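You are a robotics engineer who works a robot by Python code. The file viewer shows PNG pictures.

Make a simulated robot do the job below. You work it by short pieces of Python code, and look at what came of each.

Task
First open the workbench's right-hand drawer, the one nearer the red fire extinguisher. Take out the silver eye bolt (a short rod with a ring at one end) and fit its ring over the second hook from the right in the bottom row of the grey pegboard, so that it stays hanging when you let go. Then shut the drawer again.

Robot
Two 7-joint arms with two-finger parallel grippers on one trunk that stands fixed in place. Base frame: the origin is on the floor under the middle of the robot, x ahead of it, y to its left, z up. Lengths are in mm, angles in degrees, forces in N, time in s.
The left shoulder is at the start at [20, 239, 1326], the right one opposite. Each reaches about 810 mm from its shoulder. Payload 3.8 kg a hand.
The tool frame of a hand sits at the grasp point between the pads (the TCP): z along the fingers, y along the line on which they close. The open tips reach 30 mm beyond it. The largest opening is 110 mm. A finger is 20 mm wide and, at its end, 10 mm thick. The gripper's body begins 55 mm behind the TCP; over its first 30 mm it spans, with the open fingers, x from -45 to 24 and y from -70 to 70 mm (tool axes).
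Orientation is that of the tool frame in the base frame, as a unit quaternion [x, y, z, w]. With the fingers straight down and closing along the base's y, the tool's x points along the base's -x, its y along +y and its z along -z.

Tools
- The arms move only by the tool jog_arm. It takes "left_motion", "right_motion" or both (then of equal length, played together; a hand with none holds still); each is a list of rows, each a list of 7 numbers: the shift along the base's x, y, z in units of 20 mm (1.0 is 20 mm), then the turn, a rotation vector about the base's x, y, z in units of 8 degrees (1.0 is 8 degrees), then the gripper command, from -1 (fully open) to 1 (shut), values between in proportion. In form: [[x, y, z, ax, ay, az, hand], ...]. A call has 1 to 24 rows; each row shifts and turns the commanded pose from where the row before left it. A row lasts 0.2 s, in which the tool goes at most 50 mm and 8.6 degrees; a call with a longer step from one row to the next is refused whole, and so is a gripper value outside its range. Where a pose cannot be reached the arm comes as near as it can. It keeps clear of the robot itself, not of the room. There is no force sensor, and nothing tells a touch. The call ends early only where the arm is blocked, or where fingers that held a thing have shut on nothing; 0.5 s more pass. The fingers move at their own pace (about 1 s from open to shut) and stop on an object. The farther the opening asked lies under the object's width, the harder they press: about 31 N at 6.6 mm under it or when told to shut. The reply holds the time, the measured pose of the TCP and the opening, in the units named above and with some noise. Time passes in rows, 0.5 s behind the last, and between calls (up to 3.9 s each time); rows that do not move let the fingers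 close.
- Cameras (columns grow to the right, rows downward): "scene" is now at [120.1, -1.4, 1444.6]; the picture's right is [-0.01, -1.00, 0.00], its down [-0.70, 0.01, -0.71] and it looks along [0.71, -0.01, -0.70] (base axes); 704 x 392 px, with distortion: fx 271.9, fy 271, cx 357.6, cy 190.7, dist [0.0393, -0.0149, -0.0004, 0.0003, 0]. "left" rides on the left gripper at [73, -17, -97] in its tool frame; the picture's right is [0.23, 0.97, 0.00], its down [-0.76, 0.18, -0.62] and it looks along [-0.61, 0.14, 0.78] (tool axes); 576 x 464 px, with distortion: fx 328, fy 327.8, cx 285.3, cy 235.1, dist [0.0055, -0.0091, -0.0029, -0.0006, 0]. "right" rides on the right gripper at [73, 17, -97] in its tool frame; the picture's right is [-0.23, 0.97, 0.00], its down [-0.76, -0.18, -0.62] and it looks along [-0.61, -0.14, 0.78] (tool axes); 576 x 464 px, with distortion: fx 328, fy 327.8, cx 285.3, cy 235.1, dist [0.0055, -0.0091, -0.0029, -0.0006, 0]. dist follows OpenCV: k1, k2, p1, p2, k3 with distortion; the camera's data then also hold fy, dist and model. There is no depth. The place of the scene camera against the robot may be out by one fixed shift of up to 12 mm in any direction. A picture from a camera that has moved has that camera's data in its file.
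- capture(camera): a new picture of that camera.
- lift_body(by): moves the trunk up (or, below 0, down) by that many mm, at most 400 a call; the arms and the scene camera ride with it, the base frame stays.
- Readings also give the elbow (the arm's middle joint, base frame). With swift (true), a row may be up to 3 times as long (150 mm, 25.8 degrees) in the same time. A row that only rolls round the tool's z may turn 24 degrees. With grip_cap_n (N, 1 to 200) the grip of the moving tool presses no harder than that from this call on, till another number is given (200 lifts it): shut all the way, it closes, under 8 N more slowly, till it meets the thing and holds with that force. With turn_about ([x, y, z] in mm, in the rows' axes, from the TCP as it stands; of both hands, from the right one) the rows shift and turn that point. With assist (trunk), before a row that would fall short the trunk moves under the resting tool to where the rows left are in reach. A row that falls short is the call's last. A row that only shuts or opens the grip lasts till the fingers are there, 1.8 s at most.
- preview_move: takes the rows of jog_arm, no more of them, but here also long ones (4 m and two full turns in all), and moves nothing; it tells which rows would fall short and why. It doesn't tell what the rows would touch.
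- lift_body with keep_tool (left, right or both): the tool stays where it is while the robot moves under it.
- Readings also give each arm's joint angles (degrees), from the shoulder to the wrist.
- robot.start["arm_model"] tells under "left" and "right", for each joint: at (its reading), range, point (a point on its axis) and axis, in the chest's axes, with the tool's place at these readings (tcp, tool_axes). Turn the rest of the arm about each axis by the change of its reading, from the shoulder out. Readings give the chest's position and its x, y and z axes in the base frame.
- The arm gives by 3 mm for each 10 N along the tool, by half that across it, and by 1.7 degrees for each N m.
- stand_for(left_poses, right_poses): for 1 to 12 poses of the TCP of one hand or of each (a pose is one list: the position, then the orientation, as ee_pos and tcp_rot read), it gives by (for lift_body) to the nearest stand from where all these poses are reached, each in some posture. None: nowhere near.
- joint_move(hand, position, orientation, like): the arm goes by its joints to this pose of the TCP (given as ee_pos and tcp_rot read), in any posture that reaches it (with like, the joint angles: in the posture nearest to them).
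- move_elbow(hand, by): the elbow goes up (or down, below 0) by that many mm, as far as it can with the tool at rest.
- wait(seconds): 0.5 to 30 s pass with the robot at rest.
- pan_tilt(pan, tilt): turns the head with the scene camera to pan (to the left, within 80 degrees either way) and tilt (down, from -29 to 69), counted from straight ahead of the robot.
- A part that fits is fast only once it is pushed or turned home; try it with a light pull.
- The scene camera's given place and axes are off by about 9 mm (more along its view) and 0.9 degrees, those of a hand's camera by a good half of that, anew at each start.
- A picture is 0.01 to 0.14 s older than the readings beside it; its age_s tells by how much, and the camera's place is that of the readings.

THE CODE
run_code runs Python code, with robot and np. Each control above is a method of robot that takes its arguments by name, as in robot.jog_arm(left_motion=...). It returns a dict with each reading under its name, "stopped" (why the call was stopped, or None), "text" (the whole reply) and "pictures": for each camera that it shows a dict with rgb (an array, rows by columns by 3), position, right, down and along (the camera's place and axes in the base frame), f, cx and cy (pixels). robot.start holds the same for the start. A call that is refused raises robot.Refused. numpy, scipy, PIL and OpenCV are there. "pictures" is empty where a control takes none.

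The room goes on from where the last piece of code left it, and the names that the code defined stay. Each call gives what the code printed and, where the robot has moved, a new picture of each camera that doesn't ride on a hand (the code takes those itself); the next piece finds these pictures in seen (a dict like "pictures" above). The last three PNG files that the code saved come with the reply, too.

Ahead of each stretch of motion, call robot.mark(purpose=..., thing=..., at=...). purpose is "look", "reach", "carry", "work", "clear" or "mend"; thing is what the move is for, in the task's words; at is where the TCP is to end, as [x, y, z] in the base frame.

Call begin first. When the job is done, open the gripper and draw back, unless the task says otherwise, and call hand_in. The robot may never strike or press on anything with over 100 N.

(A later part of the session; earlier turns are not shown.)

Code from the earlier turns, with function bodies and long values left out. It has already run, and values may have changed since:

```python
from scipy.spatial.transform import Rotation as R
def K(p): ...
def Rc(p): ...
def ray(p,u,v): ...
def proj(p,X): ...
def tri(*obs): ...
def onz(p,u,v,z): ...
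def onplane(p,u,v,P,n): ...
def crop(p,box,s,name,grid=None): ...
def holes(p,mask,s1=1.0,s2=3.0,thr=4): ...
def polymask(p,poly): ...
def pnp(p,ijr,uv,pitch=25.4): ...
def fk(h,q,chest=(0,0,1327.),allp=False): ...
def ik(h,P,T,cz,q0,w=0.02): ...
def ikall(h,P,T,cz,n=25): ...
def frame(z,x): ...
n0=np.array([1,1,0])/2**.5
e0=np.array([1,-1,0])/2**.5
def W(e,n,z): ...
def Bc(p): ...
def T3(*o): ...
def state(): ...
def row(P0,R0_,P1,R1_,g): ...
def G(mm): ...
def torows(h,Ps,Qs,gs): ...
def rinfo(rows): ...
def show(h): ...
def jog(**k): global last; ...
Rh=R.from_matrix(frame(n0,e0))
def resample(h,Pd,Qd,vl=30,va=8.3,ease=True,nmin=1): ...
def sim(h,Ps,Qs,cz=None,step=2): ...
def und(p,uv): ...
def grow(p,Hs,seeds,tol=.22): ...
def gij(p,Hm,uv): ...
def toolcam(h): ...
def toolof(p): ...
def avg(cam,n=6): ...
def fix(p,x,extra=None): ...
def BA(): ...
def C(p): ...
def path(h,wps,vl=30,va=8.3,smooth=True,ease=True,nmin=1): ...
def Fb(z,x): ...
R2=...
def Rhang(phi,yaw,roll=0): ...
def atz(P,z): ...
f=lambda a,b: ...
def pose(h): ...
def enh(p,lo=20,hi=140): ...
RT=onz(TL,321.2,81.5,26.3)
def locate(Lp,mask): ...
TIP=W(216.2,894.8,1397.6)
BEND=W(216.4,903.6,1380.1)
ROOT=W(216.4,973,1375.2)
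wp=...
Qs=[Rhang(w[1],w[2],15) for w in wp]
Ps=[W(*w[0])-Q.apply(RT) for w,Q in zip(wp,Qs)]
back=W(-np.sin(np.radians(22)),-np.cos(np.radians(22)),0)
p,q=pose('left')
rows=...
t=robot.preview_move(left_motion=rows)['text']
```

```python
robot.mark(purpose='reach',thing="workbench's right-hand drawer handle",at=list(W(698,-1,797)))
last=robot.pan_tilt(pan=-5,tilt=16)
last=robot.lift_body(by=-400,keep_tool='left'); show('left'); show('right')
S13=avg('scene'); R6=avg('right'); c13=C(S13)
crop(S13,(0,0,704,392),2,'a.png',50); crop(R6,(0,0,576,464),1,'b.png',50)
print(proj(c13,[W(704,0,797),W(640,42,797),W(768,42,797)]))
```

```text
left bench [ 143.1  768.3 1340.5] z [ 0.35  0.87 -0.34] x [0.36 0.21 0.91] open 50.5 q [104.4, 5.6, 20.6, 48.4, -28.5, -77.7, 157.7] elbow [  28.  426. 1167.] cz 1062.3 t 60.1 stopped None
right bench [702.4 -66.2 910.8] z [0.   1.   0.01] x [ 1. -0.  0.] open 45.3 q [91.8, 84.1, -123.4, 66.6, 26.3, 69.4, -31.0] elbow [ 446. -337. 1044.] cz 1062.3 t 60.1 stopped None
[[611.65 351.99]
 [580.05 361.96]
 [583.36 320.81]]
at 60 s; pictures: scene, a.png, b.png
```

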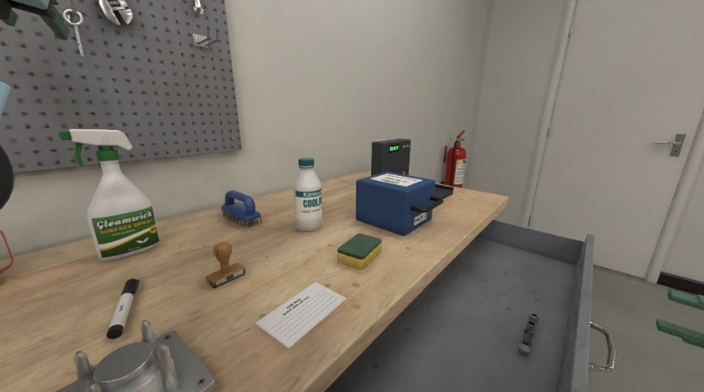

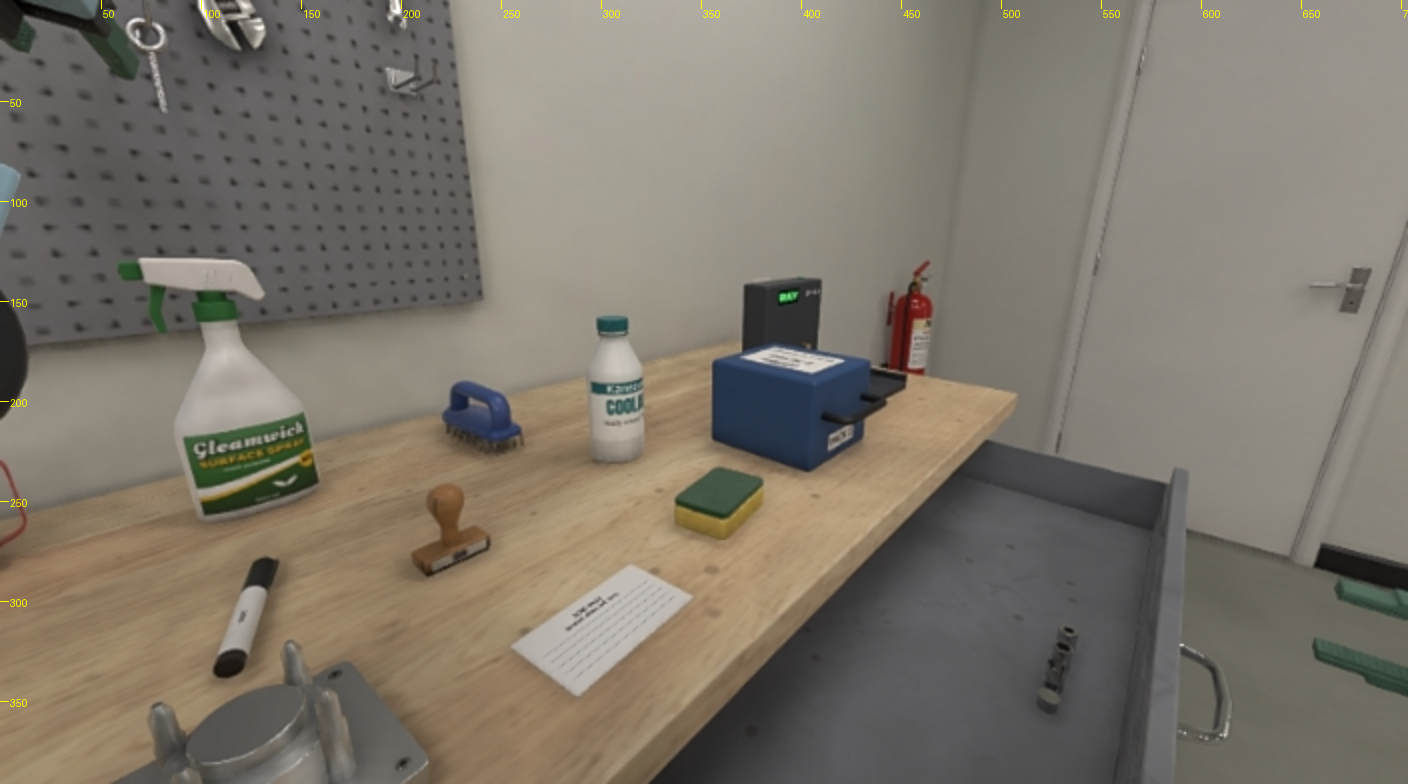

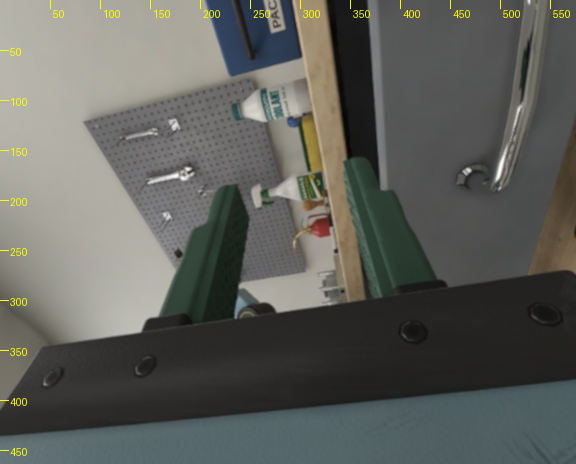

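```python
print('post',Bc(onz(C(R6),471,177,796.5)))
Rc2=R.from_rotvec(-e0*np.radians(10))*R.from_euler('z',-12,degrees=True)*Rh; zc=Rc2.as_matrix()[:,2]; print(Bc(zc),Bc(Rc2.as_matrix()[:,1]))
Ph=W(701,-2,797.5)
Ps,Qs=path('right',[(Ph-56*zc+[0,0,3],Rc2),(Ph,Rc2)],vl=20)
rows=torows('right',Ps,Qs,G(45)); print(rinfo(rows))
for P,Q in zip(Ps,Qs): print(Bc(P+Q.apply([-10,22,30])).round(),end=' ')
t=robot.preview_move(right_motion=rows+[list(n0*318/20)+[0,0,0,1]])['text']; print(t)
if 'every row' in t:
    jog(right_motion=rows)
    R7=avg('right'); crop(R7,(0,0,576,464),1,'b.png',50)
```

```text
post [637.28  45.39 796.5 ]
[ 0.21  0.96 -0.17] [-0.   -0.17 -0.98]
(10, np.float64(17.8), np.float64(3.95))
[691. -36. 880.] [688. -36. 862.] [686. -36. 843.] [685. -35. 825.] [685. -33. 806.] [685. -30. 788.] [688. -18. 777.] [691.  -1. 773.] [695.  16. 771.] [697.  25. 770.] every row is in reach
right bench [702.8  -3.5 796.7] z [ 0.21  0.96 -0.17] x [ 0.98 -0.21  0.03] open 45.3 q [77.9, 76.0, -121.8, 73.2, 43.6, 47.3, -52.2] elbow [ 470. -307. 1025.] cz 1062.3 t 62.4 stopped None
at 62 s; pictures: scene, b.png
```

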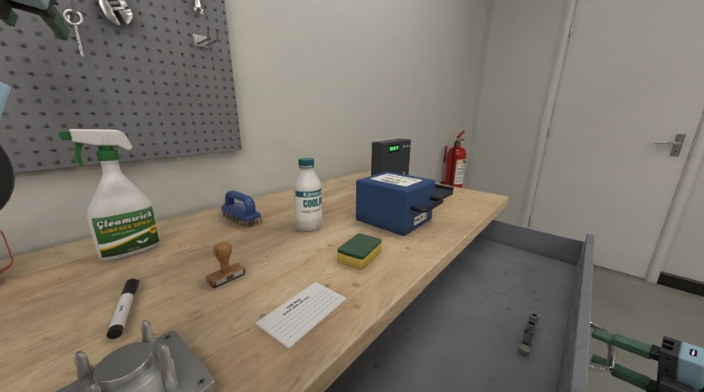

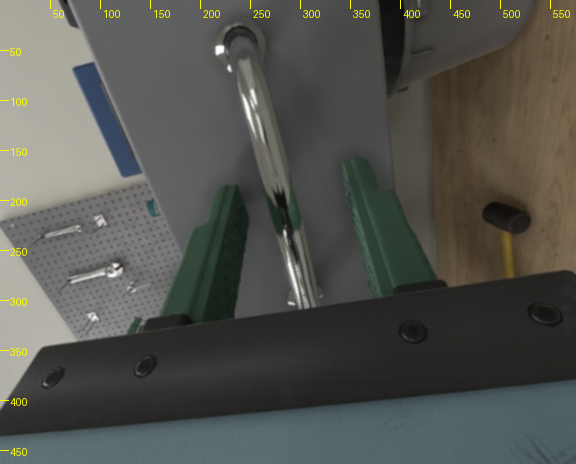

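```python
p,q=pose('right'); print(Bc(p)); pA=p.copy()
steps=[5,10]+[15]*18+[12,9,6,4,2.5]; print(sum(steps),len(steps))
steps=[6,12]+[17]*16+[13,8,5,2.5]; print(sum(steps),len(steps))
robot.mark(purpose='work',thing="workbench's right-hand drawer",at=list(p+n0*315))
rows=[[0,0,0,0,0,0,1]]+[list(n0*s/20)+[0,0,0,1] for s in steps]
jog(right_motion=rows,grip_cap_n=20)
R8=avg('right',12); S14=avg('scene'); r8=C(R8); print(Bc(toolof(R8)[0]-pA))
crop(R8,(0,0,576,464),2,'a.png',50)
print('far post, shut at the start',Bc(onplane(C(R2),249,21,e0*768,e0)),proj(r8,onplane(C(R2),249,21,e0*768,e0)))
```

```text
[702.77  -3.49 796.75]
318.5 25
318.5 22
right bench [702.1 311.  799. ] z [ 0.21  0.96 -0.17] x [ 0.98 -0.21  0.03] open 11.3 q [74.6, 31.3, -113.5, 40.4, 52.1, 31.3, -46.3] elbow [481. -59. 971.] cz 1060.4 t 68.6 stopped None
[ -0.67 314.5    2.29]
far post, shut at the start [768.   360.59 797.41] [[246.53  46.9 ]]
at 69 s; pictures: scene, a.png
```

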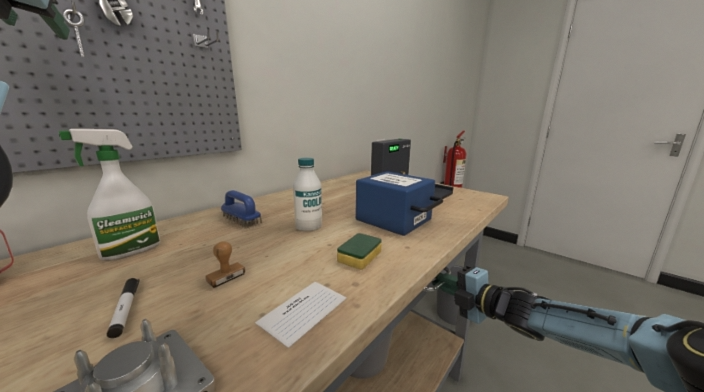

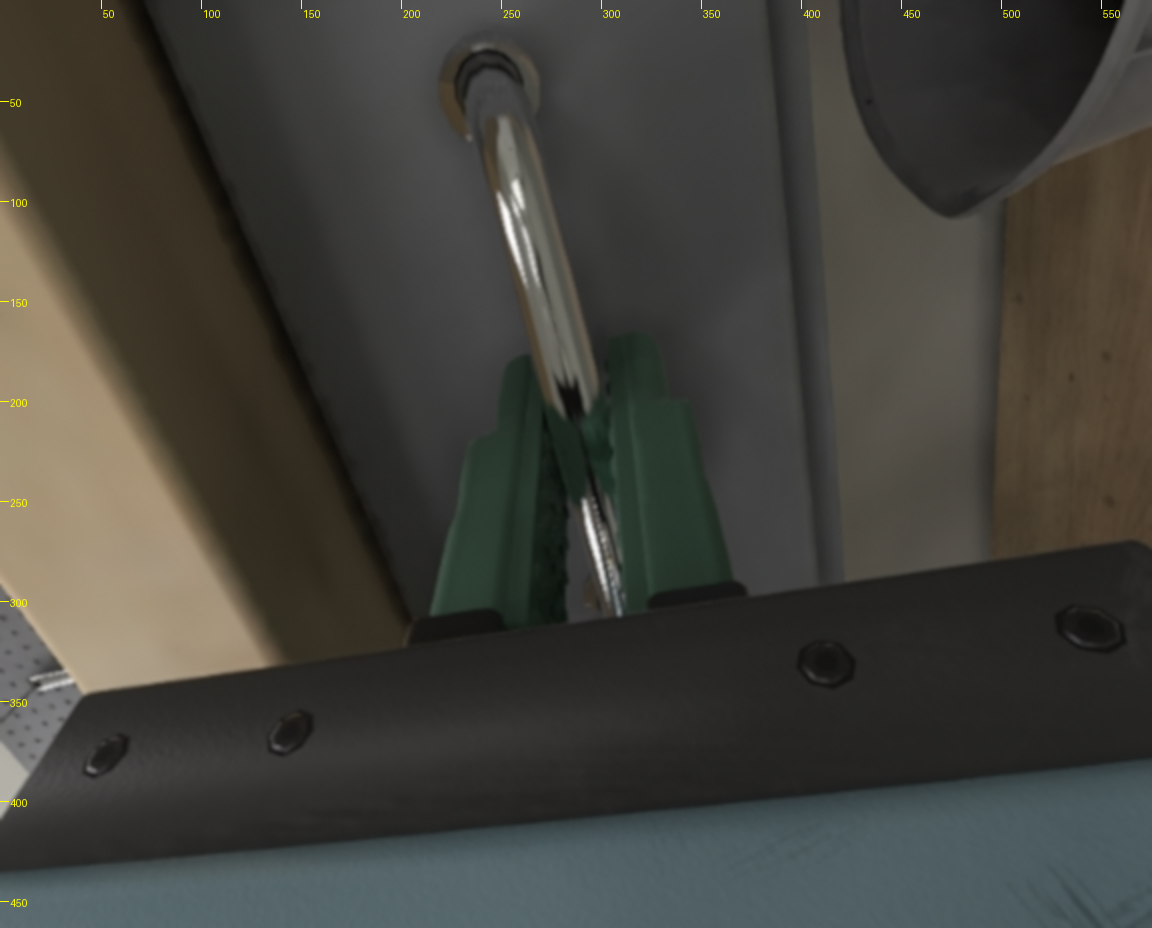

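```python
p,q=pose('right')
robot.mark(purpose='clear',thing="workbench's right-hand drawer handle",at=list(p-zc*150))
rows=[[0,0,0,0,0,0,G(45)]]+[list(-zc*s/20)+[0,0,0,G(g)] for s,g in ((10,45),(22,45),(30,45),(32,60),(30,110),(18,110),(8,110))]
jog(right_motion=rows,grip_cap_n=200)
R9=avg('right',8); S15=avg('scene'); L10=avg('left')
print('posts predicted if shut',proj(C(R9),[W(637.5,359,796.5),W(768,360.6,797.4)]))
crop(R9,(0,0,576,464),2,'a.png',50); crop(S15,(0,0,260,130),5,'b.png',20); crop(L10,(0,0,576,464),1,'c.png',50)
```

```text
right bench [668.8 170.9 824. ] z [ 0.21  0.96 -0.17] x [ 0.98 -0.21  0.03] open 109.9 q [78.1, 62.3, -111.0, 80.7, 57.5, 25.3, -64.9] elbow [ 497. -231. 1014.] cz 1060.3 t 71.0 stopped None
posts predicted if shut [[301.92 172.28]
 [264.77   7.7 ]]
at 71 s; pictures: scene, a.png, b.png, c.png
```

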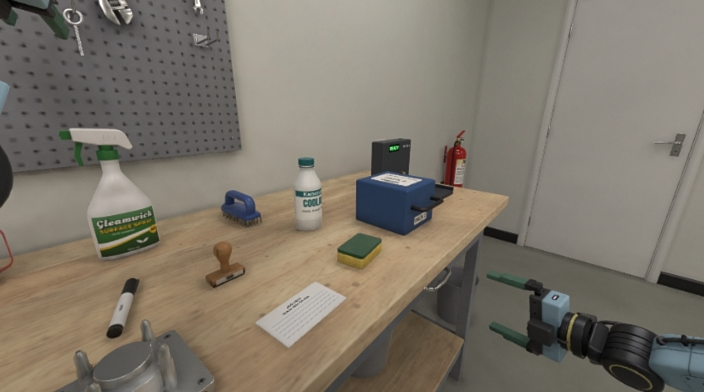

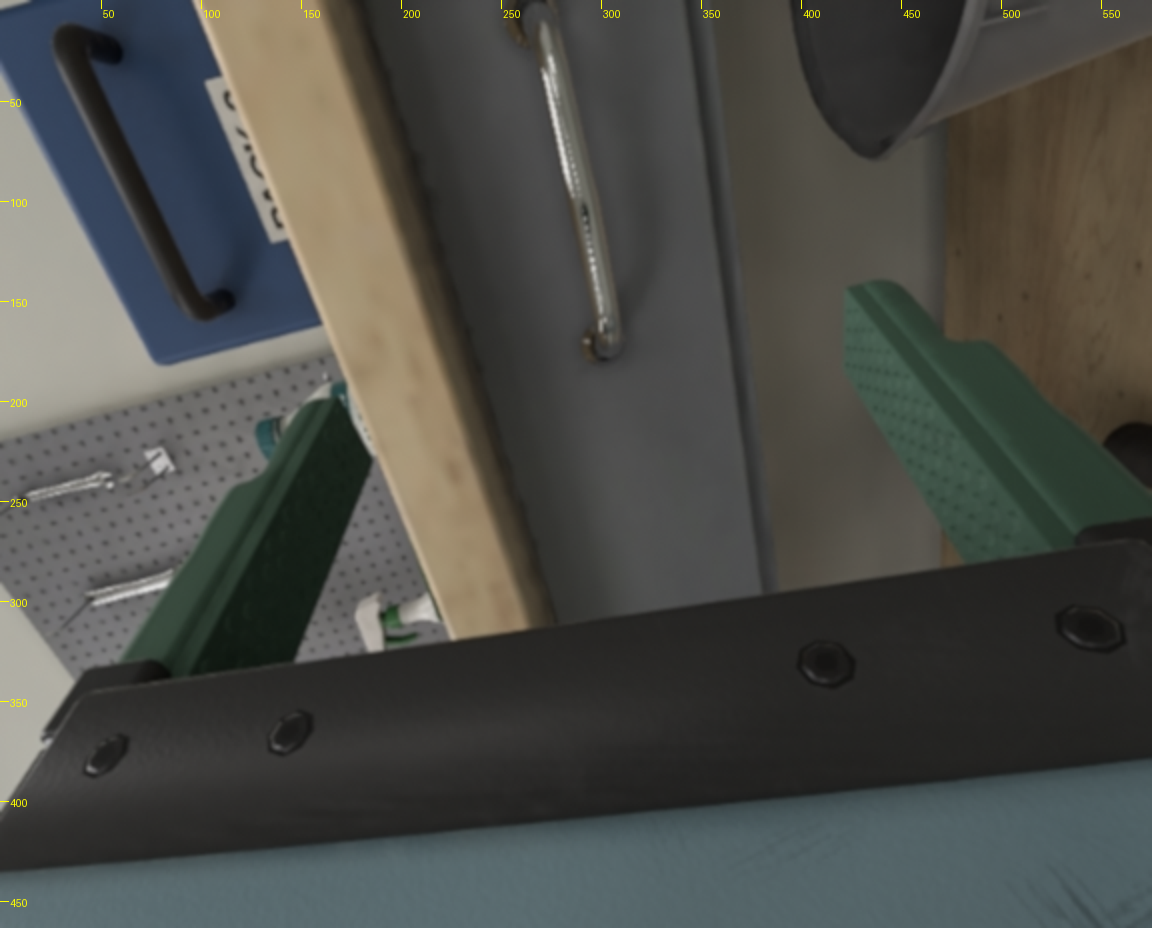

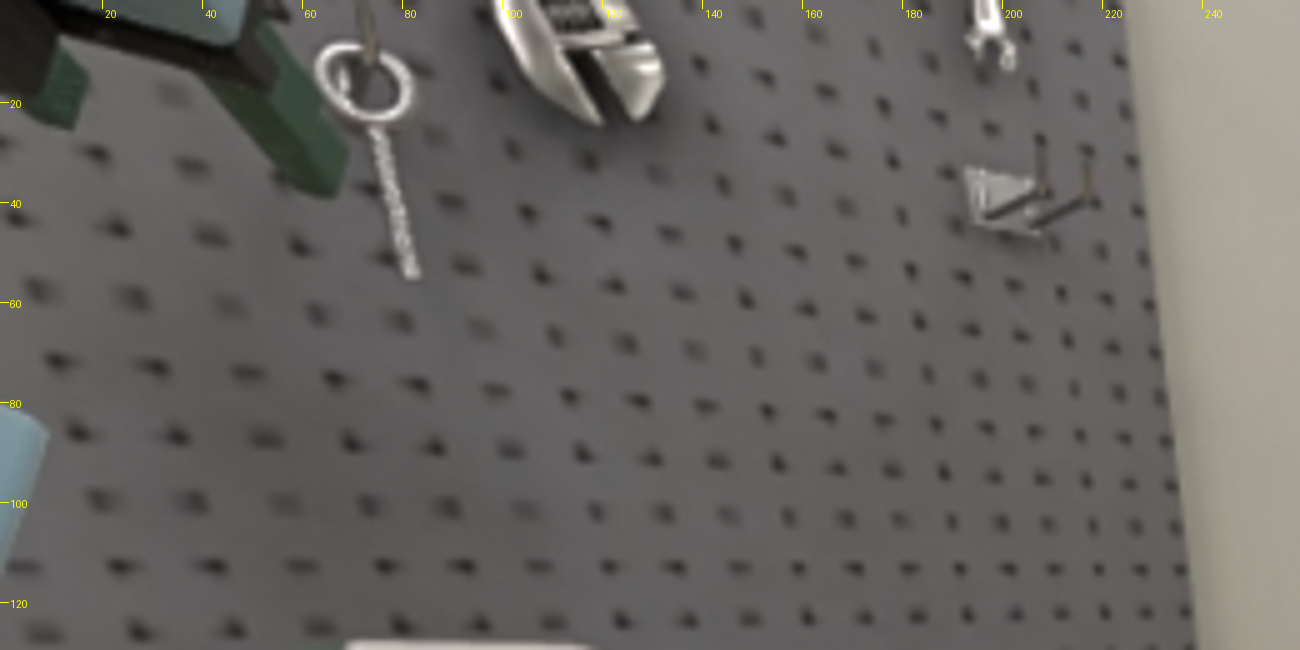

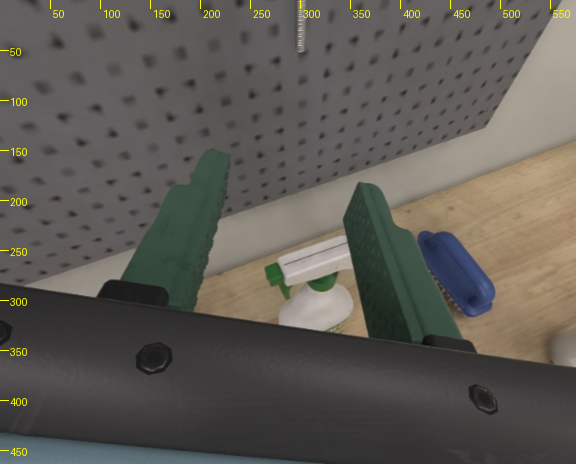

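Request:
hand_in()

```text
Handed in.
```

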